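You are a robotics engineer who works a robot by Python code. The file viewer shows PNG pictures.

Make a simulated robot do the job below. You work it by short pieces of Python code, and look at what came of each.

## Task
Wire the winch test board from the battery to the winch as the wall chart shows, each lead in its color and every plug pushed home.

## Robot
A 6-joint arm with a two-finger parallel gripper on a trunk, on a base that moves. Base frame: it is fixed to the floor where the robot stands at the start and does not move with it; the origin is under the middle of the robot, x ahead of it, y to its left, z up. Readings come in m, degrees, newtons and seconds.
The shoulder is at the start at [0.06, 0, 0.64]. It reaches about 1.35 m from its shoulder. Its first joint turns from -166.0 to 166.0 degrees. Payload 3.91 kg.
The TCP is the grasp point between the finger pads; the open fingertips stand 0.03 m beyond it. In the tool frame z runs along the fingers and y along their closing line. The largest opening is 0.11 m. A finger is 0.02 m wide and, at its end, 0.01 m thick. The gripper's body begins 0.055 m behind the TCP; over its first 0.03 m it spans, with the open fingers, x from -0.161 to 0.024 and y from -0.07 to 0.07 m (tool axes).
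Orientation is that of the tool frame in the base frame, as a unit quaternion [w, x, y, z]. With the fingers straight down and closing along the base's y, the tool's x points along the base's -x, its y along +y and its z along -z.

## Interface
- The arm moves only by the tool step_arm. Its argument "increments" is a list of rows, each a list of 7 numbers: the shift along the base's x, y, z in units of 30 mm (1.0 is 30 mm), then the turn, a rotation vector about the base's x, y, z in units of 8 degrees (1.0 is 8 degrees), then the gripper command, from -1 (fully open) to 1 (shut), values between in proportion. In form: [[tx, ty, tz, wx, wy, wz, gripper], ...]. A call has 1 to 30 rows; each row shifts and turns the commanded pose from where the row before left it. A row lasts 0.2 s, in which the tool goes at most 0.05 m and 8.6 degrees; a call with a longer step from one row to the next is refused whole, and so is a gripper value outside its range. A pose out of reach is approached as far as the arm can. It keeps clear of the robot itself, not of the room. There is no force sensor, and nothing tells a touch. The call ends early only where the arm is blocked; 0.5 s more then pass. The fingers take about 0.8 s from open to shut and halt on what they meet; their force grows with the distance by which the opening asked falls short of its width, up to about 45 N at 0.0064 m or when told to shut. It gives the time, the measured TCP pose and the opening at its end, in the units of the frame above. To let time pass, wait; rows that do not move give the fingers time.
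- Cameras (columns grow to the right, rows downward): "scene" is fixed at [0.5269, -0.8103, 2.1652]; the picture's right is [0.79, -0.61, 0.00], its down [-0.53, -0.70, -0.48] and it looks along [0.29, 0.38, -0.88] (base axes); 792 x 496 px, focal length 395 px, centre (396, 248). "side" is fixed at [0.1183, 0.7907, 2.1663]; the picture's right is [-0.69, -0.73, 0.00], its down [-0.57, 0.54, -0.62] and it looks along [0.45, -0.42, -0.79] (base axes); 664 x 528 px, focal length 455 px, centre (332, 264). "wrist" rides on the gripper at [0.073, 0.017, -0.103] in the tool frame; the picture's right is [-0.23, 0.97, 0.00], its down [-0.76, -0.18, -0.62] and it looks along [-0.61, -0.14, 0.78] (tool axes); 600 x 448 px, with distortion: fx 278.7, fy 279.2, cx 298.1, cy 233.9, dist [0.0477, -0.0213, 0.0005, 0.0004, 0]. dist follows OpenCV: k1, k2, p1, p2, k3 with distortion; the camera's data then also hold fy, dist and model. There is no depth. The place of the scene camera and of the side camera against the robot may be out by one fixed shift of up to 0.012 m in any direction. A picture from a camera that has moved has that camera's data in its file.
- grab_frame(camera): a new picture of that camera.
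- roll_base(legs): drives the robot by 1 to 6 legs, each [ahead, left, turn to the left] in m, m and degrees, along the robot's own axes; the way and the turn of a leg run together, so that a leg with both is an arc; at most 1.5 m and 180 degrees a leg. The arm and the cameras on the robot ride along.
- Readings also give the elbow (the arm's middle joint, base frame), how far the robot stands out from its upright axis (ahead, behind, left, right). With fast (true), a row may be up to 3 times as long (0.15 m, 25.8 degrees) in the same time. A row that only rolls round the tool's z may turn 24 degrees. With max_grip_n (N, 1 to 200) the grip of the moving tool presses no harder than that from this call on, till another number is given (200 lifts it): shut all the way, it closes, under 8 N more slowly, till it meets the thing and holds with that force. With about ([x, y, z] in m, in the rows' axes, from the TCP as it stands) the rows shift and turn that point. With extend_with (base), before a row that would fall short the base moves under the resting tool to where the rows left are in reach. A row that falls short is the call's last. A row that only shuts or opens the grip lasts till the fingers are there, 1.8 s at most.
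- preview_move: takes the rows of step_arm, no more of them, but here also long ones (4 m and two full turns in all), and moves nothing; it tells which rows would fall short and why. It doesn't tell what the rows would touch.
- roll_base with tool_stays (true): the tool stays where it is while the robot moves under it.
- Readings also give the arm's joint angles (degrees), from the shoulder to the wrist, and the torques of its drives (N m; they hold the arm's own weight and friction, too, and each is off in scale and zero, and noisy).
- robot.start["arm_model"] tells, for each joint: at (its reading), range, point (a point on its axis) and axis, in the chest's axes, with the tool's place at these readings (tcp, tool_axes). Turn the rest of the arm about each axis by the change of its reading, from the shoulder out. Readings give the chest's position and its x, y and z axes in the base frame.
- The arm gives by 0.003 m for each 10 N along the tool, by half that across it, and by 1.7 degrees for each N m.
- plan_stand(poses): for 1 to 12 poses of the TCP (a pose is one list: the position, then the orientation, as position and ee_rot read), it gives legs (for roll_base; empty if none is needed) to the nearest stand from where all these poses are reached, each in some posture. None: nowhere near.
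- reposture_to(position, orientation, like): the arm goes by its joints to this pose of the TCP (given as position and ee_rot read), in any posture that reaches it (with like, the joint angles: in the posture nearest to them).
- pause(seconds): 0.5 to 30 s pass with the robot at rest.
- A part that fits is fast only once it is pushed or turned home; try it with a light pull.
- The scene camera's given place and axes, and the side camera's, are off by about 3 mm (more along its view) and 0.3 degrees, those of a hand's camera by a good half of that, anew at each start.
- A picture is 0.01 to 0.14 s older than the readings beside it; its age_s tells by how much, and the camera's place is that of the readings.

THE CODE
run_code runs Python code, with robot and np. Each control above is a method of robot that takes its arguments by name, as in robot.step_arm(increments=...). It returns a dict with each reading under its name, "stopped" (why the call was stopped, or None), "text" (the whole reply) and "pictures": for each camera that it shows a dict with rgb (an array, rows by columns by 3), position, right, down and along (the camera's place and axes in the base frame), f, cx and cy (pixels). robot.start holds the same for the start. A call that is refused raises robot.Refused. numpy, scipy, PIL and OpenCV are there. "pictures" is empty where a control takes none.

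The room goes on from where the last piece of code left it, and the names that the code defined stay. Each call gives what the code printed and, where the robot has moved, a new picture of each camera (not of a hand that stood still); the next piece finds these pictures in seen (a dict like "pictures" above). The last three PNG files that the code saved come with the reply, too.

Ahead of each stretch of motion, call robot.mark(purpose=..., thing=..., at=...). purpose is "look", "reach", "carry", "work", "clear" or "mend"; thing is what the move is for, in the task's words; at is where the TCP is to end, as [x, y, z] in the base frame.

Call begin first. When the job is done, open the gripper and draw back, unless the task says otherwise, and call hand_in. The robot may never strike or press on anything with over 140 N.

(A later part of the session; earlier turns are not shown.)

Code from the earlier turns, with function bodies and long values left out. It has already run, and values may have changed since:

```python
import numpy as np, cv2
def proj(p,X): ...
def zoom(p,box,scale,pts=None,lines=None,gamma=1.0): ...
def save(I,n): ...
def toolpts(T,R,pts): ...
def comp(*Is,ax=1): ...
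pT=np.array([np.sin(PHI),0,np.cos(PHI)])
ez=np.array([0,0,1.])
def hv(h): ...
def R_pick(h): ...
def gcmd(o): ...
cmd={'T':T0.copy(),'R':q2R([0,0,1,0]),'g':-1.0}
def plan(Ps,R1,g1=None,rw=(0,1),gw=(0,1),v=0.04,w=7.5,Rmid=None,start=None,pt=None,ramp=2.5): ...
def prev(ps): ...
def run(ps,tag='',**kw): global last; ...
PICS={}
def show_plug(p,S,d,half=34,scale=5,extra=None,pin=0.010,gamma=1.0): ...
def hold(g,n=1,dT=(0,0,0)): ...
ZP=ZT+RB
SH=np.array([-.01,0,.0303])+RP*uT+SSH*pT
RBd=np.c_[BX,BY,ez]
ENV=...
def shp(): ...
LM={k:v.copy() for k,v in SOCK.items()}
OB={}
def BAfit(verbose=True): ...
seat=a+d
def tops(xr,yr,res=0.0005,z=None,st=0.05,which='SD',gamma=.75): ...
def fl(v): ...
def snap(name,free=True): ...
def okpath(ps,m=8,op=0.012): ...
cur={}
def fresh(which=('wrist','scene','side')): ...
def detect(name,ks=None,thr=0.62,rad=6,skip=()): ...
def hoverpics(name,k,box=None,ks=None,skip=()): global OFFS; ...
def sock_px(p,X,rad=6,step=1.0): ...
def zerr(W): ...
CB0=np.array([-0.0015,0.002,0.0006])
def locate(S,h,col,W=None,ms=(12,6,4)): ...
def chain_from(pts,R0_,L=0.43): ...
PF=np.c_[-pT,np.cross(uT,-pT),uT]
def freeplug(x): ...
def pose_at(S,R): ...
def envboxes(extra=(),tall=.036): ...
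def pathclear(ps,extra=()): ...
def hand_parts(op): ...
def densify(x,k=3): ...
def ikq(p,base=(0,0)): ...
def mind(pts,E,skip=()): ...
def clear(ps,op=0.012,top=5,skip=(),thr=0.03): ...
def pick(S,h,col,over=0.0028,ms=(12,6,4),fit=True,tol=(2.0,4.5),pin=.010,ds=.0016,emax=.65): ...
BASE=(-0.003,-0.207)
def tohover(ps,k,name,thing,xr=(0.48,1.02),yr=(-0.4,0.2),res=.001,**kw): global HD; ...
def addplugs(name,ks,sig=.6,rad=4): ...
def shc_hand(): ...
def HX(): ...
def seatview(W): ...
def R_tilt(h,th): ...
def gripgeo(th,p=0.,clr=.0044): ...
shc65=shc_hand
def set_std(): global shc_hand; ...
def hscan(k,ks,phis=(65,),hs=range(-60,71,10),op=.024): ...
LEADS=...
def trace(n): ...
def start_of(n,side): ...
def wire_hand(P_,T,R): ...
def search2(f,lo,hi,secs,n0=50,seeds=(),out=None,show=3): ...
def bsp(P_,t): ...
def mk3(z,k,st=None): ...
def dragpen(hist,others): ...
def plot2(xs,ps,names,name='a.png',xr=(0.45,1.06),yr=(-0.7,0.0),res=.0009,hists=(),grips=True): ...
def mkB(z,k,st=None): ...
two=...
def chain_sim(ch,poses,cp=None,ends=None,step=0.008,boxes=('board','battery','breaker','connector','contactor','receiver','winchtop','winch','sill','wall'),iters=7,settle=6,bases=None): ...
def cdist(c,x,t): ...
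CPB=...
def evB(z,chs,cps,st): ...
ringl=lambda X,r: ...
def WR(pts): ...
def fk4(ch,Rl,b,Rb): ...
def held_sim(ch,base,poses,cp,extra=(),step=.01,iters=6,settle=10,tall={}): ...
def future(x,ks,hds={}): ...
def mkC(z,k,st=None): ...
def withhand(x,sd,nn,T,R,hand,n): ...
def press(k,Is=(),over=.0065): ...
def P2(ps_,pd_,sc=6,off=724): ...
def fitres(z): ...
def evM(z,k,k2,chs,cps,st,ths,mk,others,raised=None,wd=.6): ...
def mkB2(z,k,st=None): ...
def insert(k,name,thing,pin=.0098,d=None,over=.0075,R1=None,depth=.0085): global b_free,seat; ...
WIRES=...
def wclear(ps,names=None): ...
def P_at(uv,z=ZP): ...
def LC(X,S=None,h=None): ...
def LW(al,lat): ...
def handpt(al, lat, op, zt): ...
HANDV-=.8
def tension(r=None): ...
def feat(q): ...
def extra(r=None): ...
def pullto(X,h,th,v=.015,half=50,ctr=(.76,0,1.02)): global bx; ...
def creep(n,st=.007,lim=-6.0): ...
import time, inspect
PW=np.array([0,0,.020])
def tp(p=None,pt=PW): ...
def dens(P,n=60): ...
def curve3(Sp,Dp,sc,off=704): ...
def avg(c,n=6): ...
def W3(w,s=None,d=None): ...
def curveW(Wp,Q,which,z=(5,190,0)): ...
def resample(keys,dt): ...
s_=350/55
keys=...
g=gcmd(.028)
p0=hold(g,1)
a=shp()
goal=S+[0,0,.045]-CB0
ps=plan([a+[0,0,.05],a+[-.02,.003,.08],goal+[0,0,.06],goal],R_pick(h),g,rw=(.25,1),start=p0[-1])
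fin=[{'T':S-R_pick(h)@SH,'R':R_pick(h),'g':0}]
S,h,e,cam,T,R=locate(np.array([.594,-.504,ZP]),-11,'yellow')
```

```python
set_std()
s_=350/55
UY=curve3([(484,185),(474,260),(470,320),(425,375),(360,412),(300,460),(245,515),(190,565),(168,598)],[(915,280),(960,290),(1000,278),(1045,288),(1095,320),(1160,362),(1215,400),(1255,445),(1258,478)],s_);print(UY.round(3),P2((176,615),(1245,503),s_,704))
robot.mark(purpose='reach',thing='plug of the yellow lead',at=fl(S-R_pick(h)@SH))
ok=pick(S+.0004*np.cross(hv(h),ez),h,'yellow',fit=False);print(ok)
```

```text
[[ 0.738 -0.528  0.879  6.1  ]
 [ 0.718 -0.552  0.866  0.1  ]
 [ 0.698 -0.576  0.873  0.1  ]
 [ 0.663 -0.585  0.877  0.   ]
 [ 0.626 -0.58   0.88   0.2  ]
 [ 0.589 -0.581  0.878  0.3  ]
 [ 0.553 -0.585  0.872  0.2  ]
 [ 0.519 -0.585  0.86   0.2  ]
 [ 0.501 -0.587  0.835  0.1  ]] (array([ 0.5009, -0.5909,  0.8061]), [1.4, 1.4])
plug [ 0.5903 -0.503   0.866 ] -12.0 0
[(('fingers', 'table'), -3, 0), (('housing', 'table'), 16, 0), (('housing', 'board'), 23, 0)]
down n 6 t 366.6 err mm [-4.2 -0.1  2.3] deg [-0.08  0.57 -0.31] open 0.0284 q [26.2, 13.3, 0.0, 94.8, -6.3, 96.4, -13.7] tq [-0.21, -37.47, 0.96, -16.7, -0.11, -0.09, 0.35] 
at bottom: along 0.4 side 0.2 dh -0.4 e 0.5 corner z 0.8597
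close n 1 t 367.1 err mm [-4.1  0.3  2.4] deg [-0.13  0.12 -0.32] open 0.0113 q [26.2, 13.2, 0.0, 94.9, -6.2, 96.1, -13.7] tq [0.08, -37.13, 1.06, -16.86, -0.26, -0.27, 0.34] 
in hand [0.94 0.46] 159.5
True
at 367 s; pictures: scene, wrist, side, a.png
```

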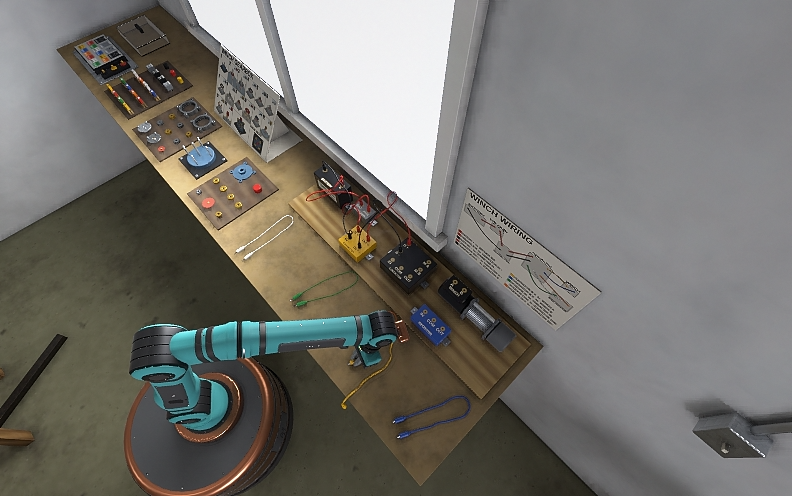

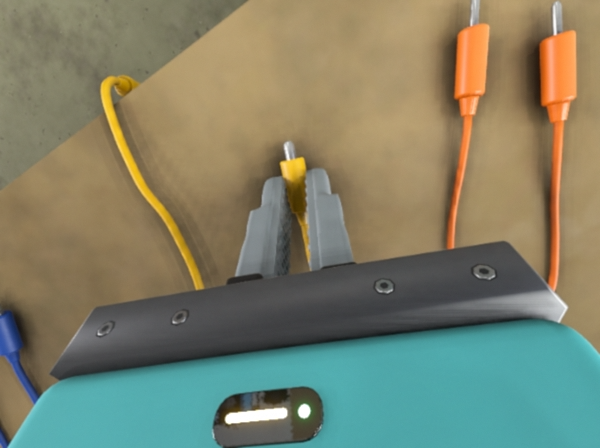

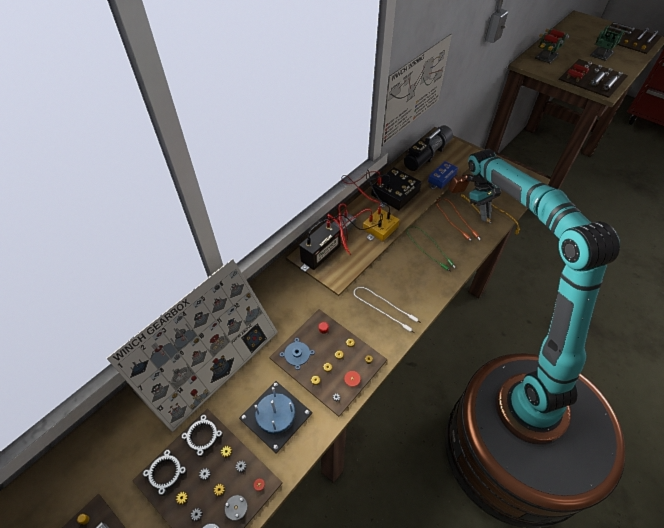

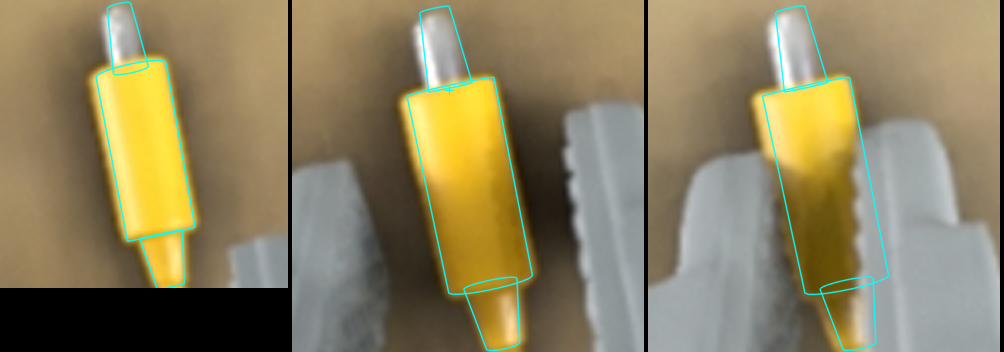

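```python
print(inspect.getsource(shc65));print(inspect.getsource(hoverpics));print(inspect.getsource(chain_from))
HANDV-=1.2
hscan('MA',[],(65,));hscan('wA',['MA'],(65,76,85))
a=S+hv(h)*.036
Pt=np.array([a,a+hv(h)*.03+[0,0,.002],[.70,-.523,.874],[.735,-.531,.882],[.755,-.533,.882],[.760,-.527,.873],[.745,-.526,.864],[.728,-.535,.864],[.718,-.552,.866],[.698,-.576,.873],[.663,-.585,.877],[.626,-.58,.88],[.589,-.581,.878],[.553,-.585,.872],[.519,-.585,.866],[.497,-.578,.866]])
for sgn in (1,-1):
    e_=Pt[-1]+np.array([-.02,.03*sgn,0])
    P_=Pt.copy();P_[-1,1]=-.585+.007*sgn;e_=P_[-1]+np.array([-.02,.03*sgn,0])
    ch=chain_from(np.r_[dens(P_,400),[e_]],R_pick(h)@PF);print(ch['l'].sum(),len(ch['l']))
    globals()['chY%d'%(sgn>0)]=ch
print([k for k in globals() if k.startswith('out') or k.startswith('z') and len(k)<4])
```

```text
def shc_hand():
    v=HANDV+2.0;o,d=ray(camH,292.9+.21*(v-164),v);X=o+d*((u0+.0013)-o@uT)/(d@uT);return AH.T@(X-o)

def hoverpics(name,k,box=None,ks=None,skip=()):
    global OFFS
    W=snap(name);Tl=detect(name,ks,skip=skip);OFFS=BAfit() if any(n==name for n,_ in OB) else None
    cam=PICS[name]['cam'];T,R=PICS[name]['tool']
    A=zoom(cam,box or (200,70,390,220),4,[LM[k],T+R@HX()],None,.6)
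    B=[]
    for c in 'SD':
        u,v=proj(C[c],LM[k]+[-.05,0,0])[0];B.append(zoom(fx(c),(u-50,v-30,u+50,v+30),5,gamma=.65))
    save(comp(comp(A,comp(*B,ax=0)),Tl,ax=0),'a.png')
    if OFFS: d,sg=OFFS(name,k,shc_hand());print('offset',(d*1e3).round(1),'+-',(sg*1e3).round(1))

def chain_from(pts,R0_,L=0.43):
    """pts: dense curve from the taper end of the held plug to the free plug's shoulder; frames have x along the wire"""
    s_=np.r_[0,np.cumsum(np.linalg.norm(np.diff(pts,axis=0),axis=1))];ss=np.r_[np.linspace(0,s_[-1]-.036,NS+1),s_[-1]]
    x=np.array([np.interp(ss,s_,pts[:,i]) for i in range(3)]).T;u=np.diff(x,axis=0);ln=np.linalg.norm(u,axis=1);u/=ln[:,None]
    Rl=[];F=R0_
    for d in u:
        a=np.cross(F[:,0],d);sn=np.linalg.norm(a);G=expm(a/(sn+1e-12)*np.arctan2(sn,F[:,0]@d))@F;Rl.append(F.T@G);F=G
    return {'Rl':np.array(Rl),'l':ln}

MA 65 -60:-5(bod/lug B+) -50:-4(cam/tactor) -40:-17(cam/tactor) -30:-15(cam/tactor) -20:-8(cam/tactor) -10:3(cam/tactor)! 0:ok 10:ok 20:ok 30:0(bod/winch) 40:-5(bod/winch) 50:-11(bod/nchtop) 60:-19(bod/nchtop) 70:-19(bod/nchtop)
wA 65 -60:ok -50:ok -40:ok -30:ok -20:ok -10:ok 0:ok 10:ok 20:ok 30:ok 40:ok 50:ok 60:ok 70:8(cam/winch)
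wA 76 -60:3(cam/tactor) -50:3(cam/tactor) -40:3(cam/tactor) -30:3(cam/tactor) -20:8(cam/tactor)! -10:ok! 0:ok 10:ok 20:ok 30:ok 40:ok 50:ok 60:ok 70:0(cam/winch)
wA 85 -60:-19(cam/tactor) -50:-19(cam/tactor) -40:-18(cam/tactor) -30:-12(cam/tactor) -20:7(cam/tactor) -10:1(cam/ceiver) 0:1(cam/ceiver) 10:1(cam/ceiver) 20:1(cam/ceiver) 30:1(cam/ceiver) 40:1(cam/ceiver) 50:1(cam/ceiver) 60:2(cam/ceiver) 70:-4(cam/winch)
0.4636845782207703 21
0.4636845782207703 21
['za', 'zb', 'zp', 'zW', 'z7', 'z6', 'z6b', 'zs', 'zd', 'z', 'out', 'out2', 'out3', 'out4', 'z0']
at 367 s; pictures: none, as the robot has not moved
```

```python
LEADS['orange']=((.588,-.374),-12,[(.68,-.393),(.72,-.403),(.77,-.418),(.797,-.437),(.804,-.46),(.79,-.483),(.765,-.487),(.73,-.47),(.69,-.449),(.66,-.436)],(.570,-.406),-15)
others=np.r_[trace('orange'),trace('blue')]
cp0=dict(CPB[0]);cp1=dict(cp0,tw=6.);st=dict(cmd)
f=lambda z:evM(z,'MA','wA',[chY0,chY1],[cp0,cp1],st,(-25,-19,-14),mk3,others)
lo=[.58,-.62,.96,.70,-.62,1.02,.88,-.52,1.02,-25,5,6];hi=[.72,-.45,1.08,.88,-.42,1.14,1.0,-.38,1.12,20,45,22]
out=search2(f,lo,hi,200,n0=25,seeds=[[.64,-.51,1.0,.80,-.48,1.07,.95,-.42,1.06,0,22,15]])
plot2(out[0][2],out[0][3],['orange','blue'],yr=(-.85,-.25))
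```

```text
n 1558
  -0.042 -0.037 19 [ 0.72 -0.62  0.96  0.86 -0.49  1.02  0.93 -0.5   1.08  5.3  15.18 12.62] [(array([ 0.824, -0.511,  0.873]), 44, 20)]
  -0.042 -0.037 19 [ 0.72 -0.62  0.96  0.87 -0.47  1.02  0.88 -0.45  1.05 -4.82 16.78 18.76] [(array([ 0.853, -0.489,  0.873]), 50, 23)]
  -0.042 -0.037 19 [ 0.72 -0.61  0.96  0.87 -0.5   1.02  0.92 -0.49  1.08 -1.28 16.14 13.  ] [(array([ 0.824, -0.512,  0.873]), 43, 20)]
at 367 s; pictures: a.png
```

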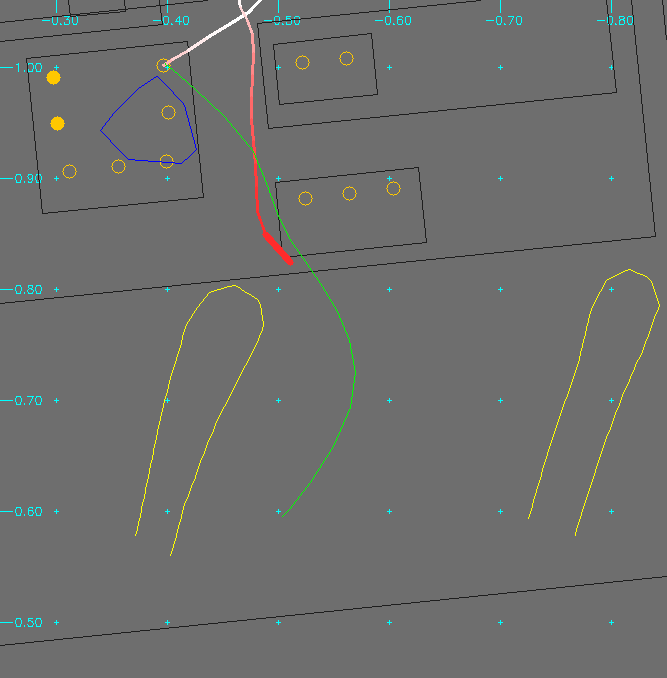

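```python
HO=hand_parts(.022);HFo=HO['fingers'];HRo=np.r_[HO['body'],HO['housing'],HO['camera'],HO['wrist']][::2]
def graspG(x,ks,phis=(65,72,78),others=(),raised=None,full=False):
    S,h,pit=freeplug(x);S=x[-1];E=envboxes(ks);best=(-1,);Pw=densify(x[:-3],2)
    if raised is not None: Pw=np.r_[Pw,raised]
    if pit<-12: return (-.03,0)
    for j,ph in enumerate(phis):
        th=ph-90+pit;R=R_tilt(h,th);T=S-R@gripgeo(ph-90)[0]
        if pit>8:   # keep the tips off the surface
            pass
        F=toolpts(T,R,HFo);Et=dict(E,table=ENV['table'])
        mf=mind(F,{k:Et[k] for k in('table','board')})+.012
        Eo={k:v for k,v in E.items() if k!='board'}
        ontop=S[2]>.905
        mo=mind(F,Eo)+(.012 if ontop else .004)
        mr=mind(toolpts(T,R,HRo),Et);mw=wire_hand(Pw,T,R)+.014
        m=min(mf+.01 if mf>.009 else mf-.005,mo,mr,mw,.025)-.001*j
        q=ikq({'T':T,'R':R},BASE)
        if q is None or q[1]>111 or abs(h)>150: m=min(m,0)
        if m>best[0]: best=(m,ph,round(th),np.round([mf,mo,mr,mw],3))
    m=best[0]
    if len(others): m=min(m,np.linalg.norm(others[:,:2]-(S+hv(h)*.017)[:2],axis=1).min()-.012)
    return (m,)+best[1:]
def evalG(z,k,chs,cps,others,st,mk,phis=(65,72,78),wd=.6,raised=None,agg=.5):
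    ps=mk(z,k,st);pc=pathclear(ps[1::2]+ps[-1:]);fin=pose_at(LM[k],ps[-1]['R']);pc=min(pc,pathclear([fin])+.004)
    if pc<.010: return -0.1+pc,None,ps,pc
    qs=[ikq(p,BASE) for p in ps[1::2]]
    if any(q is None or q[1]>111 for q in qs): return -0.12,None,ps,0
    xs=[];gs=[];ex=.004*sum(q[1]<10 for q in qs)
    for ch,cp in zip(chs,cps):
        x,_,hist=chain_sim(ch,[dict(st)]+ps+[fin],cp,step=.016,iters=5,settle=10);xs.append(x)
        gs.append(min(graspG(x,[k],phis,others,raised)[0],min((H[-1]@RBd)[0] for H in hist[len(hist)//3:])-.44)-min(.03,wd*dragpen(hist,others)))
        if len(gs)==2 and max(gs)<-.012: break
    g=np.mean(gs)*agg+np.min(gs)*(1-agg);return g-.0003*len(ps)-ex,xs,ps,g
cpA=dict(cp0);cpB_=dict(cp0,tw=6.,mu=.9);cpC=dict(cp0,tw=12.,al=.75)
chs=[chY0,chY1,chY1,chY0];cps=[cpA,cpB_,cpC,cpB_]
f=lambda z:evalG(z,'MA',chs,cps,others,st,mk3,agg=.7)
lo=[.58,-.75,.94,.66,-.78,.98,.82,-.66,1.0,-50,0,4];hi=[.78,-.40,1.12,.92,-.35,1.2,1.0,-.34,1.14,50,60,23]
t0=time.time();out=search2(f,lo,hi,240,n0=40,seeds=[o[1] for o in out[:3]],show=5)
for x in out[0][2]: print(graspG(x,['MA'],others=others))
plot2(out[0][2],out[0][3],['orange','blue'],yr=(-.85,-.25),grips=False)
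```

```text
n 434
  0.012 0.018 20 [ 0.7  -0.64  0.95  0.77 -0.51  1.02  0.84 -0.63  1.    5.89 10.39 14.49] [(array([ 0.778, -0.581,  0.865]), 56, 12), (array([ 0.746, -0.55 ,  0.865]), -26, 7), (array([ 0.745, -0.543,  0.865]), -17, 21), (array([ 0.773, -0.583,  0.865]), 43, 6)]
  0.011 0.017 21 [  0.69  -0.66   0.94   0.8   -0.42   1.01   0.87  -0.64   1.01 -10.41   0.    14.03] [(array([ 0.775, -0.576,  0.865]), 52, 11), (array([ 0.748, -0.521,  0.865]), -39, 3), (array([ 0.745, -0.523,  0.865]), -25, 21), (array([ 0.77 , -0.575,  0.865]), 39, 7)]
  0.01 0.016 20 [ 0.73 -0.62  0.97  0.82 -0.54  1.05  0.84 -0.62  1.   -4.04  7.18 18.5 ] [(array([ 0.784, -0.582,  0.865]), 66, 15), (array([ 0.746, -0.559,  0.865]), -22, 7), (array([ 0.746, -0.545,  0.865]), -16, 22), (array([ 0.774, -0.587,  0.865]), 43, 6)]
  0.01 0.017 21 [ 0.72 -0.67  0.94  0.77 -0.45  1.04  0.85 -0.65  1.   -2.76  2.69 16.45] [(array([ 0.782, -0.579,  0.865]), 65, 15), (array([ 0.746, -0.542,  0.865]), -29, 6), (array([ 0.745, -0.533,  0.865]), -20, 22), (array([ 0.772, -0.582,  0.865]), 41, 6)]
  0.009 0.015 20 [ 0.72 -0.68  0.96  0.78 -0.58  1.    0.83 -0.62  1.   -6.63  7.45 17.95] [(array([ 0.778, -0.592,  0.866]), 50, 7), (array([ 0.747, -0.558,  0.864]), -22, 15), (array([ 0.768, -0.554,  0.866]), -9, 30), (array([ 0.758, -0.601,  0.866]), 47, -2)]
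(np.float64(0.015947218145153597), 78, 0, array([0.016, 0.018, 0.032, 0.045]))
(np.float64(0.02175596124684718), 78, -5, array([0.014, 0.044, 0.031, 0.061]))
(0.025, 65, -4, array([0.019, 0.044, 0.027, 0.065]))
(np.float64(0.014586177623050528), 78, -6, array([0.013, 0.02 , 0.017, 0.017]))
at 367 s; pictures: a.png
```

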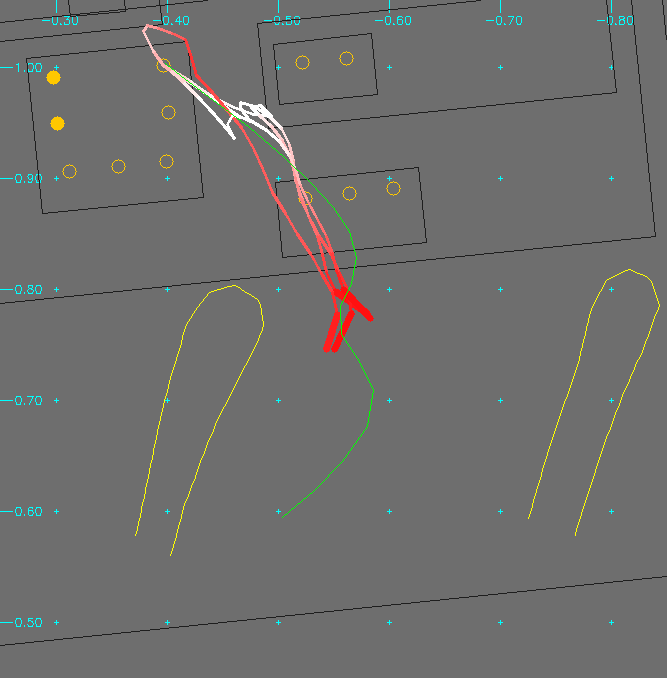

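```python
cands=[[.68,-.57,.955,.77,-.61,1.0,.86,-.60,1.01,3,10,15],[.68,-.58,.95,.76,-.62,.99,.85,-.62,1.0,5,10,15],[.67,-.56,.96,.76,-.60,1.0,.85,-.62,1.005,0,8,16],[.69,-.58,.95,.78,-.60,1.0,.84,-.62,1.0,-3,8,17],[.68,-.55,.955,.77,-.58,1.0,.86,-.57,1.005,3,12,15]]
R_=[]
for z in cands:
    o=f(np.array(z));R_.append(o);print(round(o[0],3),round(o[3],3),len(o[2]),[freeplug(x) for x in o[1] or []],[ikq(p,BASE)[1] for p in o[2]][-9:],clear(o[2][2:],.012,3))
print(WIRES['l5'][::8].round(3))
```

```text
-0.003 0.003 20 [(array([ 0.811, -0.527,  0.865]), 57, 23), (array([ 0.745, -0.552,  0.866]), -24, 8), (array([ 0.767, -0.55 ,  0.866]), -11, 30), (array([ 0.75 , -0.577,  0.867]), 14, -4)] [66, 60, 54, 48, 42, 39, 36, 34, 34] [(('camera', 'contactor'), 23, 17), (('body', 'winch'), 27, 17), (('fingers', 'contactor'), 27, 17)]
-0.0 0.006 20 [(array([ 0.777, -0.597,  0.866]), 44, 4), (array([ 0.717, -0.558,  0.866]), 35, 0), (array([ 0.775, -0.514,  0.866]), -7, 16), (array([ 0.73 , -0.574,  0.866]), -3, -1)] [66, 60, 54, 48, 42, 39, 36, 34, 34] [(('camera', 'contactor'), 23, 17), (('body', 'winch'), 27, 17), (('fingers', 'contactor'), 27, 17)]
0.009 0.015 20 [(array([ 0.779, -0.596,  0.866]), 49, 5), (array([ 0.745, -0.543,  0.864]), -27, 13), (array([ 0.768, -0.553,  0.866]), -11, 30), (array([ 0.759, -0.603,  0.866]), 48, -2)] [66, 60, 54, 48, 43, 40, 37, 35, 35] [(('camera', 'contactor'), 23, 17), (('body', 'winch'), 25, 17), (('fingers', 'contactor'), 27, 17)]
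-0.011 -0.005 20 [(array([ 0.777, -0.595,  0.866]), 44, 4), (array([ 0.744, -0.546,  0.865]), -26, 17), (array([ 0.817, -0.551,  0.918]), 6, -7), (array([ 0.757, -0.603,  0.867]), 43, -4)] [65, 59, 54, 49, 44, 41, 38, 37, 36] [(('camera', 'contactor'), 23, 17), (('body', 'winch'), 24, 17), (('fingers', 'contactor'), 27, 17)]
0.008 0.014 19 [(array([ 0.802, -0.571,  0.867]), 66, 37), (array([ 0.745, -0.542,  0.865]), -26, 5), (array([ 0.745, -0.54 ,  0.866]), -6, 25), (array([ 0.773, -0.577,  0.865]), 46, 9)] [67, 61, 54, 48, 43, 39, 36, 34, 34] [(('camera', 'contactor'), 23, 16), (('body', 'winch'), 27, 16), (('fingers', 'contactor'), 27, 16)]
[[ 0.847 -0.194  0.95 ]
 [ 0.846 -0.191  0.989]
 [ 0.864 -0.188  1.017]
 [ 0.896 -0.181  1.038]
 [ 0.933 -0.166  1.059]
 [ 0.96  -0.16   1.07 ]
 [ 0.958 -0.187  1.057]
 [ 0.949 -0.227  1.037]
 [ 0.949 -0.263  1.021]
 [ 0.95  -0.29   1.   ]]
at 367 s; pictures: none, as the robot has not moved
```

```python
ps=R_[2][2];print(list(PICS))
tohover(ps,'MA','hover14','yellow plug to contactor M A',xr=(.5,1.08),yr=(-.8,-.25),res=.0009)
```

```text
['pre1', 'down1', 'view1', 'hover1', 'half1', 'hover2', 'view3', 'hover3', 'hover4', 'hover5', 'hover6', 'hover7', 'view8', 'hover9', 'seat9', 'hover10', 'view11', 'hover12', 'hover13']
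hover14 n 20 t 371.8 err mm [-2.7 -0.1 -0. ] deg [ 0.17  0.44 -0.31] open 0.0113 q [18.5, 19.1, 0.0, 87.7, 69.6, 33.3, -82.2] tq [-0.61, -48.25, 0.99, -20.0, 0.8, -0.37, 0.41] 
BA rms 0.79 mount [ 1.  -0.  -4.1 -1.9 -3.5 -2.2] cb [-1.7  1.5  0.4] ep [ 0.8  0.  -1.3] bad []
offset [  1.7   2.6 -23.2] +- [0.7 0.4 0.2]
at 372 s; pictures: scene, wrist, side, a.png, b.png
```

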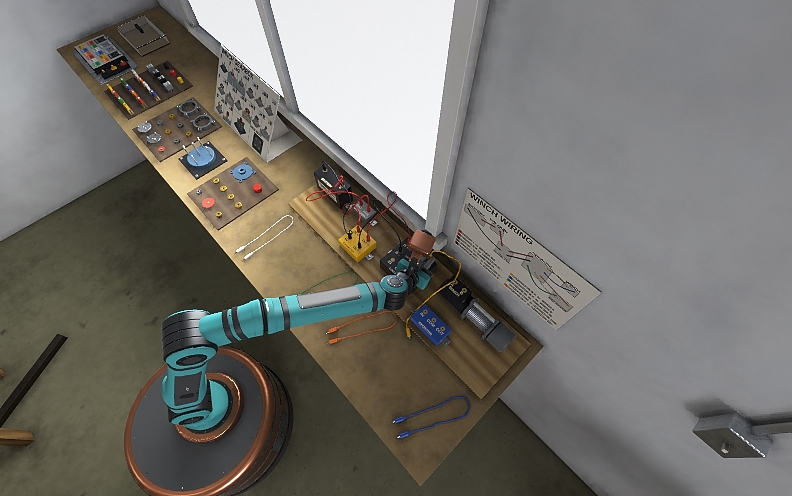

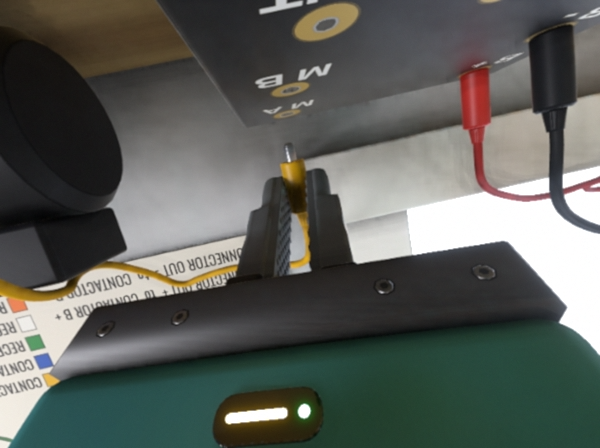

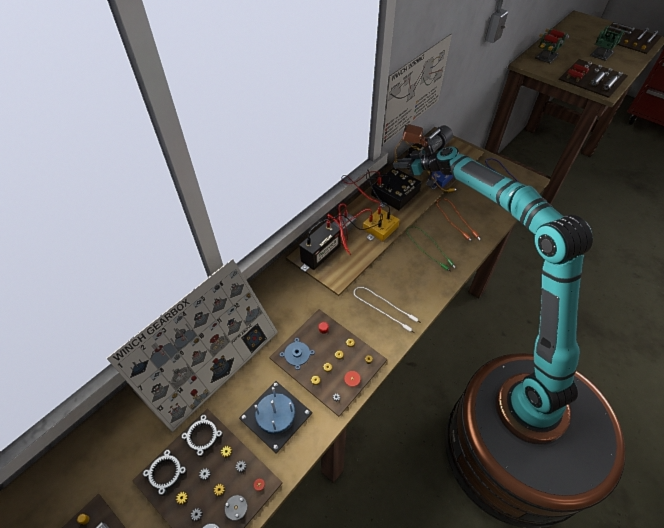

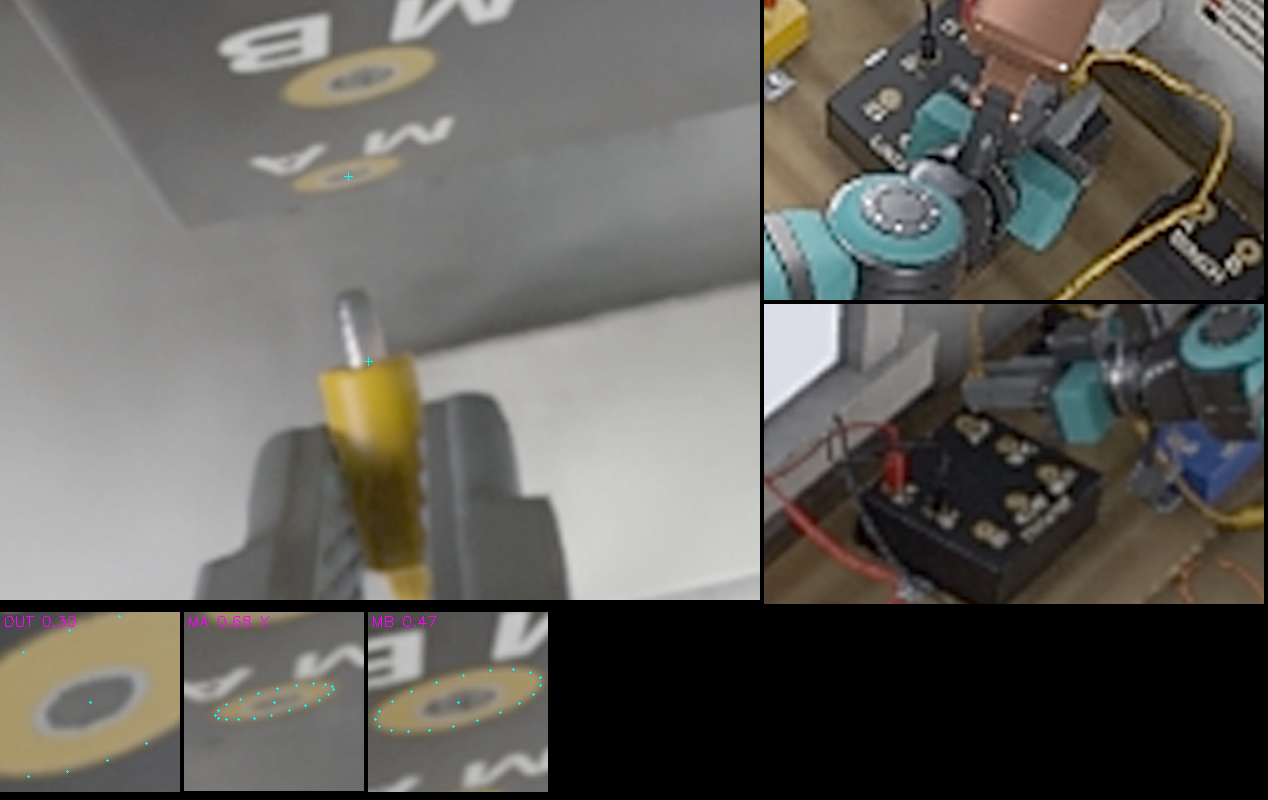

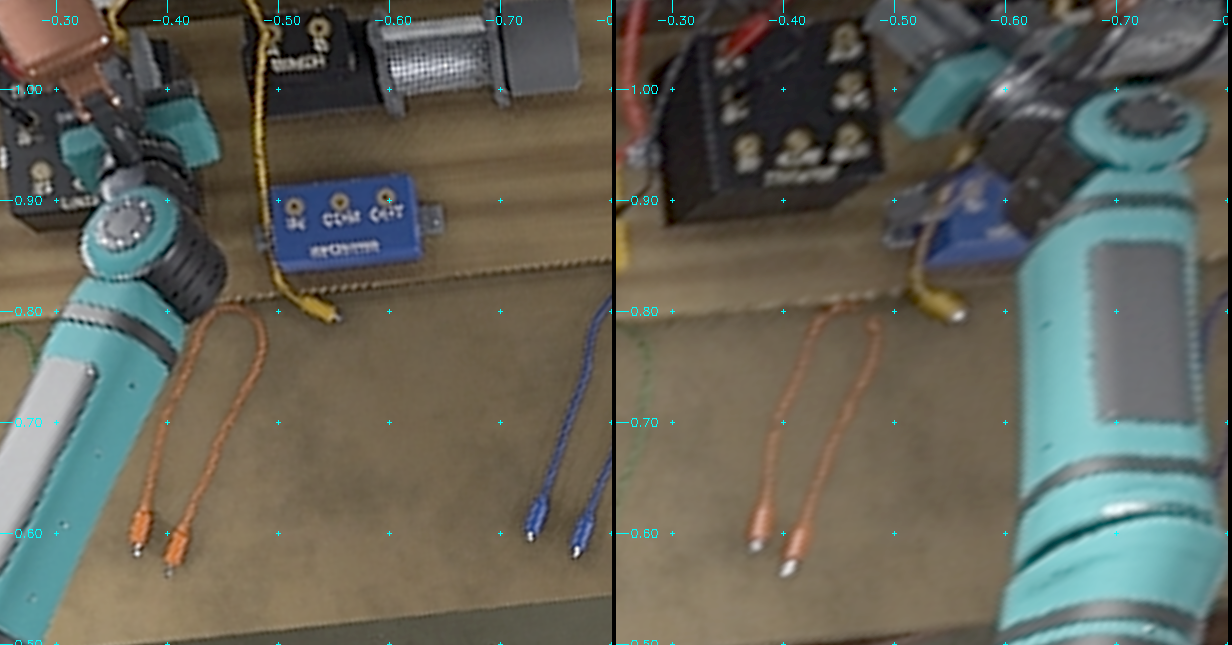

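```python
cam=PICS['hover14']['cam'];uv,c,dd=sock_px(cam,LM['MA'],4);print(uv,c,dd,proj(cam,LM['MA']))
I=addplugs('hover14',['B+','B-'])
A=zoom(cam,(265,100,310,128),16,[LM['MA']],None,.5)
OB[('hover14','MA')]=(uv,.35);OFFS=BAfit();d,sg=OFFS('hover14','MA',shc_hand());print(d*1e3,sg*1e3,LM['MA'])
cam=PICS['hover14']['cam'];T,R=PICS['hover14']['tool']
Xs=cam['position']+np.c_[cam['right'],cam['down'],cam['along']]@shc_hand()
save(comp(comp(A,show_plug(cam,Xs,-R@pT,30,7,gamma=.6)),I,ax=0),'a.png');print(proj(cam,Xs),HANDV,R@pT)
```

```text
[286.4987 113.7405] 0.6790034 [-0.4443 -0.2076] [[286.943  113.9481]]
hover14 B+ 1.51 [-1.   0.3]
hover14 B- 1.81 [ 0.2 -0.1]
BA rms 0.79 mount [ 1.1 -0.  -4.1 -1.8 -3.7 -2.2] cb [-1.7  1.5  0.4] ep [ 0.8  0.  -1.4] bad []
[  1.7677   2.4411 -23.2029] [0.5898 0.1748 0.1433] [ 1.0014 -0.3965  0.9289]
[[292.115 160.262]] 158.26203830878262 [-0.0058  0.0017 -1.    ]
at 372 s; pictures: a.png
```

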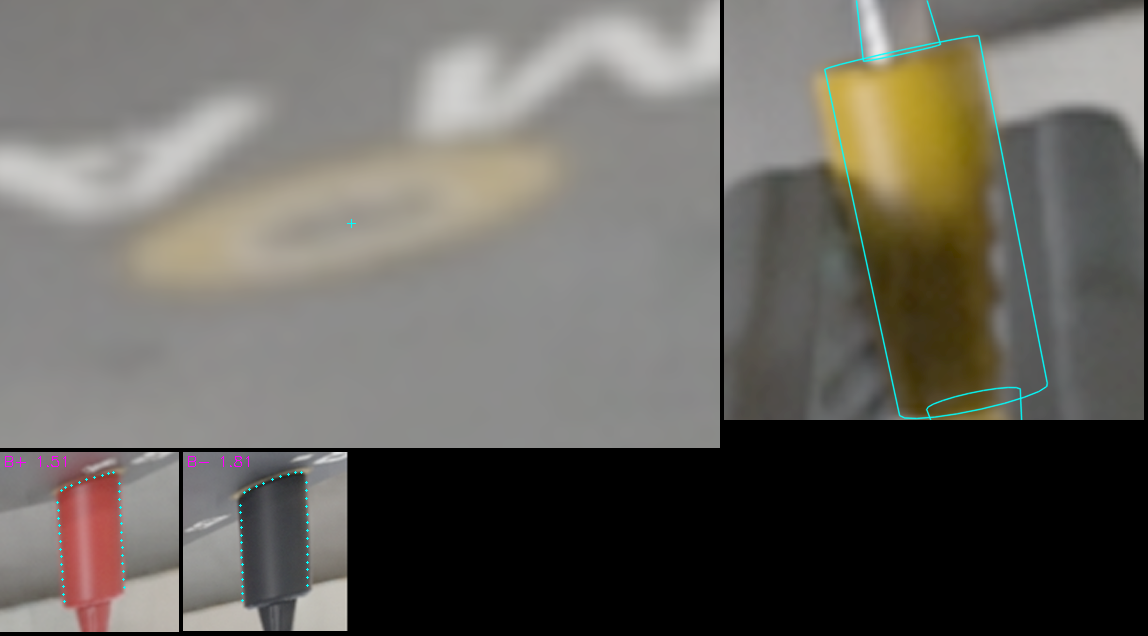

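```python
ok=insert('MA','hover14','yellow plug in contactor M A');print(ok)
fresh();bx=two(np.array([.86,-.5,.91]),half=45,sc=350/45,name='b.png')
```

```text
d [  1.8   2.4 -23.2]
half n 6 t 373.3 err mm [-4.9 -0.7  7.8] deg [-0.03 -0.46 -0.67] open 0.0113 q [18.2, 19.4, 0.0, 89.3, 73.6, 32.1, -86.6] tq [-3.89, -34.37, 1.03, -9.77, -0.64, 0.79, 0.5] 
lag 7.6
NOT ENTERED?
False
at 373 s; pictures: scene, wrist, side, a.png, b.png
```

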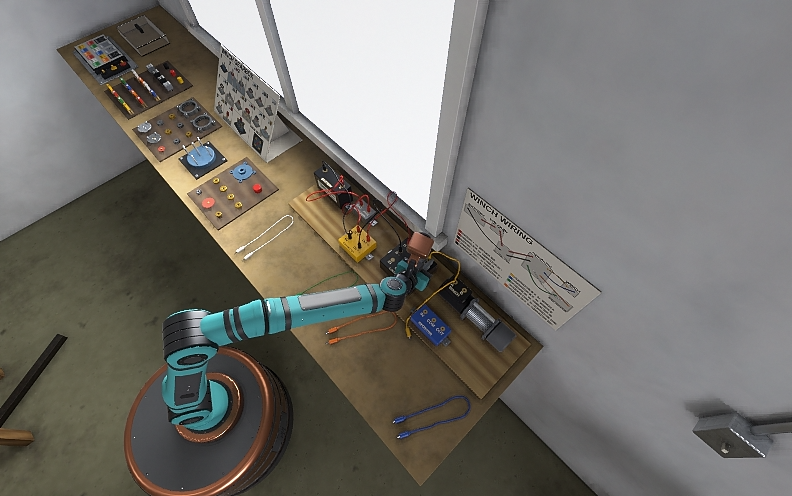

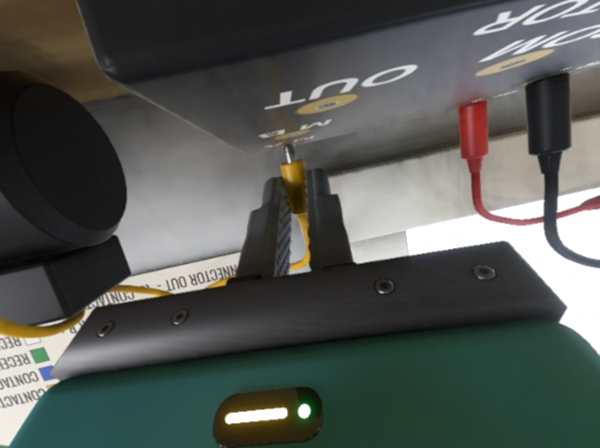

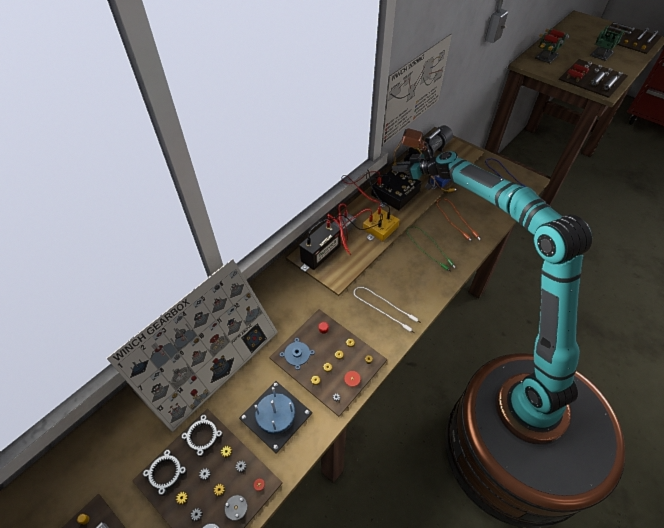

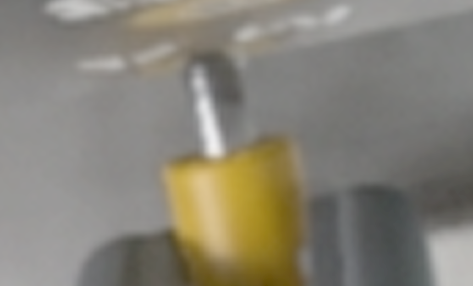

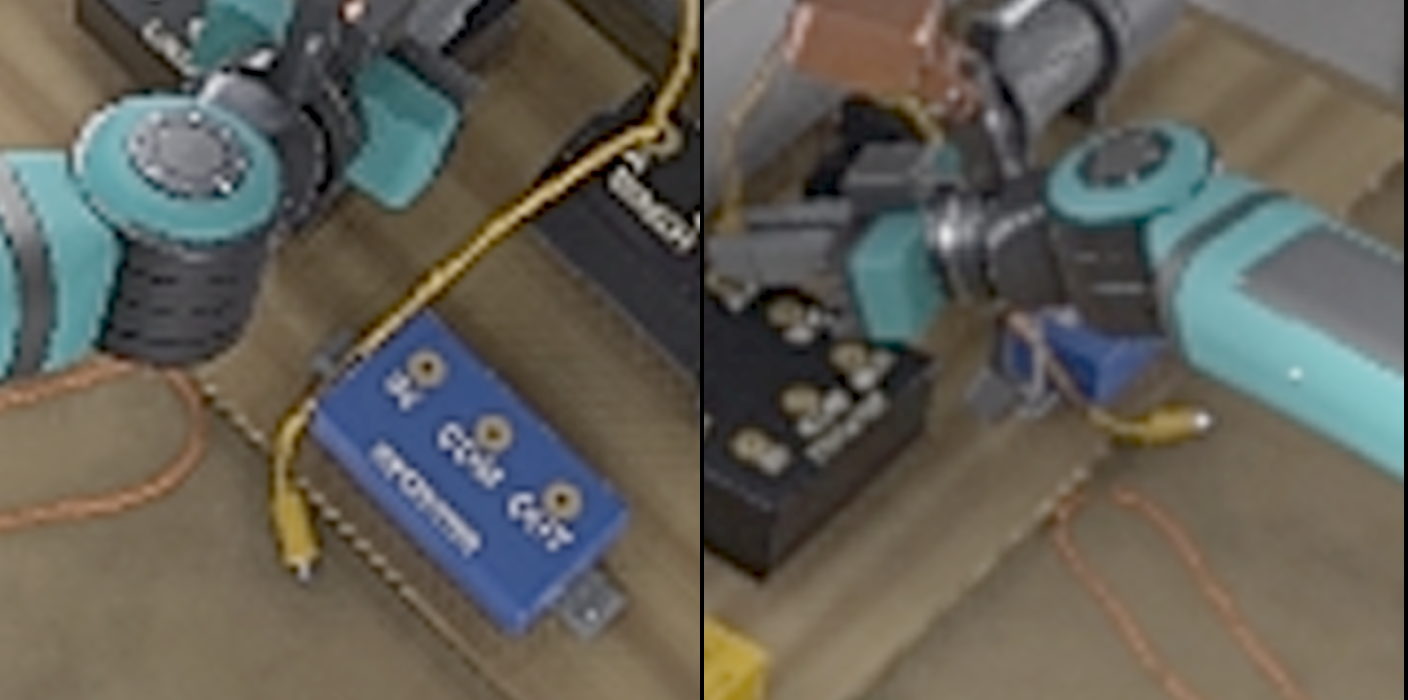

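```python
W=snap('miss14');Tl=detect('miss14',['OUT','COM','MB'],thr=.9);I=addplugs('miss14',['B+','B-'])
PICS['miss14']['free']=False
OFFS=BAfit();print([x*1e3 for x in OFFS('miss14','MA',shc_hand())],[x*1e3 for x in OFFS('hover14','MA',shc_hand())])
ims=[zoom(PICS[n]['cam'],(272,134,316,196),7,gamma=.6) for n in ['hover7','hover9','hover10','hover14','miss14']]
save(comp(comp(*ims),comp(Tl,I),ax=0),'a.png')
print({k:(LM[k]@RBd*1e3).round(1) for k in ['B+','B-','IN','COM','OUT','MB','MA']})
print([(n,k,v) for (n,k),v in OB.items() if k=='MA'])
```

```text
miss14 B+ 1.57 [-1.4  1. ]
miss14 B- 1.87 [-0.8  1.9]
BA rms 0.79 mount [ 1.1 -0.  -4.1 -1.7 -3.7 -2.3] cb [-1.7  1.5  0.5] ep [ 0.8  0.  -1.5] bad []
[array([ 2.1799,  0.1292, -8.3769]), array([0.533 , 0.2191, 0.1186])] [array([  2.0396,   2.4891, -23.2585]), array([0.559, 0.171, 0.139])]
{'B+': array([ 955.6, -397. ,  929. ]), 'B-': array([ 913.1, -396.9,  929. ]), 'IN': array([ 869.6, -402.9,  929. ]), 'COM': array([ 869.9, -446.9,  929. ]), 'OUT': array([ 869.9, -490.8,  929. ]), 'MB': array([ 913.7, -496.9,  929. ]), 'MA': array([ 955.9, -496.6,  929. ])}
[('S', 'MA', (array([428.35, 261.85]), 0.4)), ('D', 'MA', (array([393.85, 170.85]), 0.4)), ('view3', 'MA', (array([110.7372, 214.3678]), 0.35)), ('view8', 'MA', (array([169.2964, 122.5461]), 0.35)), ('hover10', 'MA', (array([ 83.7662, 150.134 ]), 0.35)), ('hover14', 'MA', (array([286.4987, 113.7405]), 0.35))]
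at 373 s; pictures: a.png
```

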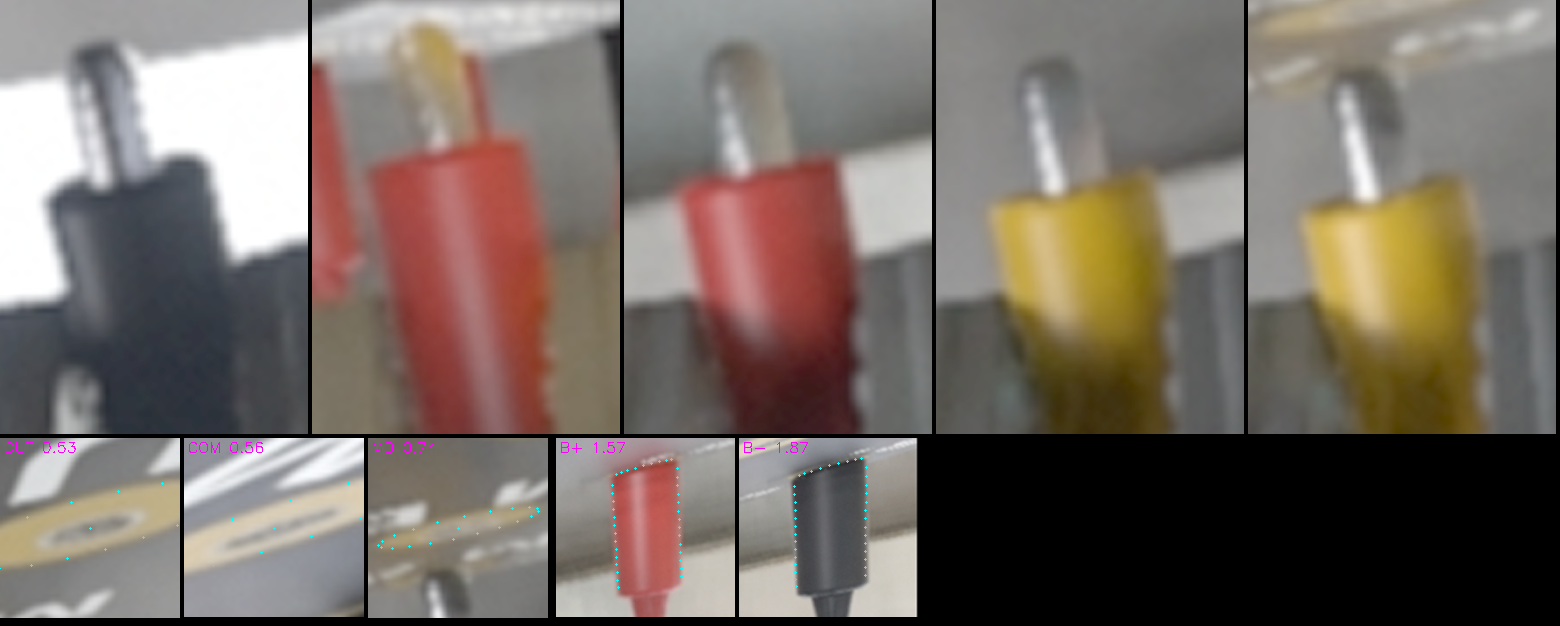

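```python
robot.mark(purpose='mend',thing='yellow plug at contactor M A',at=fl(cmd['T']+[.002,0,.0115]))
ps=plan([shp()+[0,0,.008],shp()+[.0022,0,.0115]],cmd['R'],v=.007,ramp=1.2);run(ps,'ease')
W=snap('hover15');Tl=detect('hover15',['OUT','COM','MB'],thr=.9);I=addplugs('hover15',['B+','B-']);OFFS=BAfit()
cam=PICS['hover15']['cam'];Xs=cam['position']+np.c_[cam['right'],cam['down'],cam['along']]@shc_hand()
print([x*1e3 for x in OFFS('hover15','MA',shc_hand())])
save(comp(comp(zoom(cam,(260,110,325,196),6,[LM['MA'],Xs],gamma=.6),zoom(PICS['hover14']['cam'],(260,110,325,196),6,[],gamma=.6)),comp(Tl,I),ax=0),'a.png')
```

```text
ease n 3 t 374.4 err mm [-4.1  1.2  0.1] deg [ 0.11  0.43 -0.21] open 0.0113 q [18.1, 19.6, 0.0, 88.2, 70.8, 32.7, -83.6] tq [-1.03, -48.33, 0.58, -20.35, 0.95, -0.4, 0.26] 
hover15 B+ 1.53 [-0.3 -1. ]
hover15 B- 1.84 [ 0.7 -0.7]
BA rms 0.79 mount [ 1.1  0.  -4.1 -1.7 -3.6 -2.1] cb [-1.9  1.4  0.5] ep [ 0.8  0.  -1.5] bad []
[array([ -0.8381,  -0.9972, -12.8938]), array([0.5025, 0.2025, 0.1238])]
Traceback (most recent call last):
  File "code224", line 6, in <module>
    save(comp(comp(zoom(cam,(260,110,325,196),6,[LM['MA'],Xs],gamma=.6),zoom(PICS['hover14']['cam'],(260,110,325,196),6,[],gamma=.6)),comp(Tl,I),ax=0),'a.png')
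                                                                        ~~~~^^^^^^^^^^^^^^^^^^^^^^^^^^^^^^^^^^^^^^^^^^^^^^^^^^^^^^^^
  File "code3", line 14, in zoom
    for uv in proj(p,pts):
              ~~~~^^^^^^^
  File "code2", line 11, in proj
    X=np.atleast_2d(np.array(X,float))-p['position']
      ~~~~~~~~~~~~~~~~~~~~~~~~~~~~~~~~^~~~~~~~~~~~~~
ValueError: operands could not be broadcast together with shapes (1,0) (3,)
at 374 s; pictures: scene, wrist, side
```

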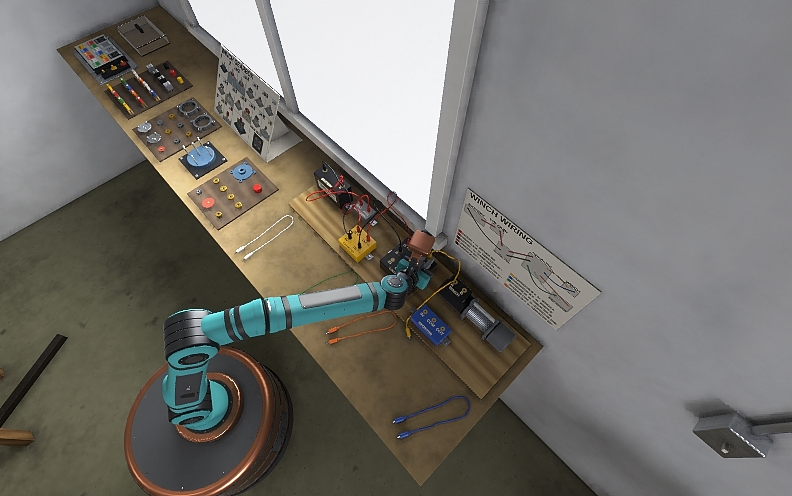

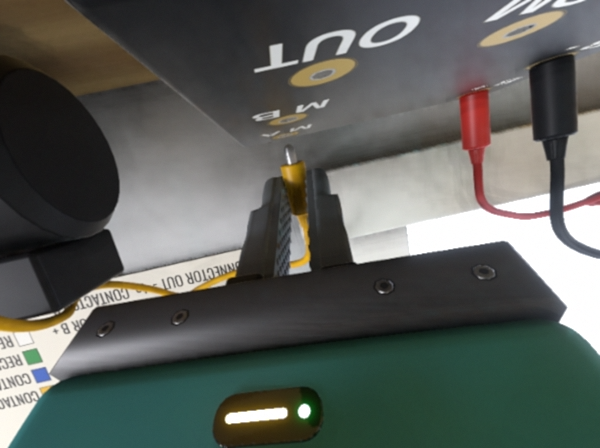

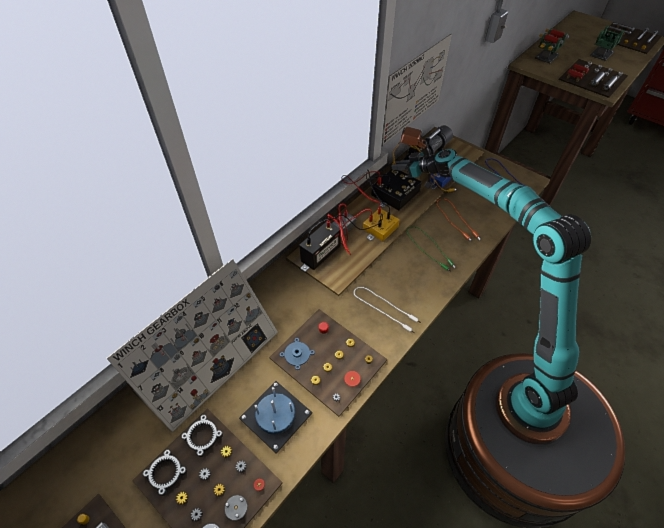

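```python
d,sg=OFFS('hover15','MA',shc_hand());d=d*[.6,.8,1]
def insert2(k,name,thing,d,pin=.0098,over=.0075,depth=.0085):
    global seat,b_free
    T,R=PICS[name]['tool'];b_free=(T+R@SH-shp())[2];seat=shp()+d
    robot.mark(purpose='work',thing='push home '+thing,at=fl(cmd['T']+d))
    ps=plan([seat+[0,0,pin+.001],seat+[0,0,pin-.002],seat+[0,0,pin-depth]],cmd['R'],v=.005,ramp=1.5)
    r=run(ps,'half');fresh(['wrist']);Wa=cur['wrist'];lag=(zerr(Wa)[2]-b_free)*1e3;print('lag',lag.round(1))
    if r['stopped'] or lag>6.0: save(seatview(Wa),'a.png');print('NOT ENTERED?');return False
    return press(k,[seatview(Wa)],over)
ok=insert2('MA','hover15','yellow plug in contactor M A',d);print(ok)
fresh();bx=two(np.array([.86,-.5,.91]),half=45,sc=350/45,name='b.png')
```

```text
half n 4 t 375.4 err mm [-5.  -0.5  5.5] deg [ 0.22 -0.33 -0.22] open 0.0113 q [18.2, 19.6, 0.0, 89.1, 73.7, 32.3, -86.7] tq [-0.98, -35.55, 1.01, -11.27, -0.51, -0.3, 0.21] 
lag 5.0
home n 4 t 376.5 err mm [-6.   0.5 12.4] deg [ 0.28 -1.06 -0.37] open 0.0113 q [18.3, 19.8, 0.0, 89.5, 76.0, 32.1, -88.9] tq [0.61, -21.61, 0.86, -0.1, -2.59, -0.73, 0.27] 
gap 5.9
NOT HOME?
False
at 378 s; pictures: scene, wrist, side, a.png, b.png
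```

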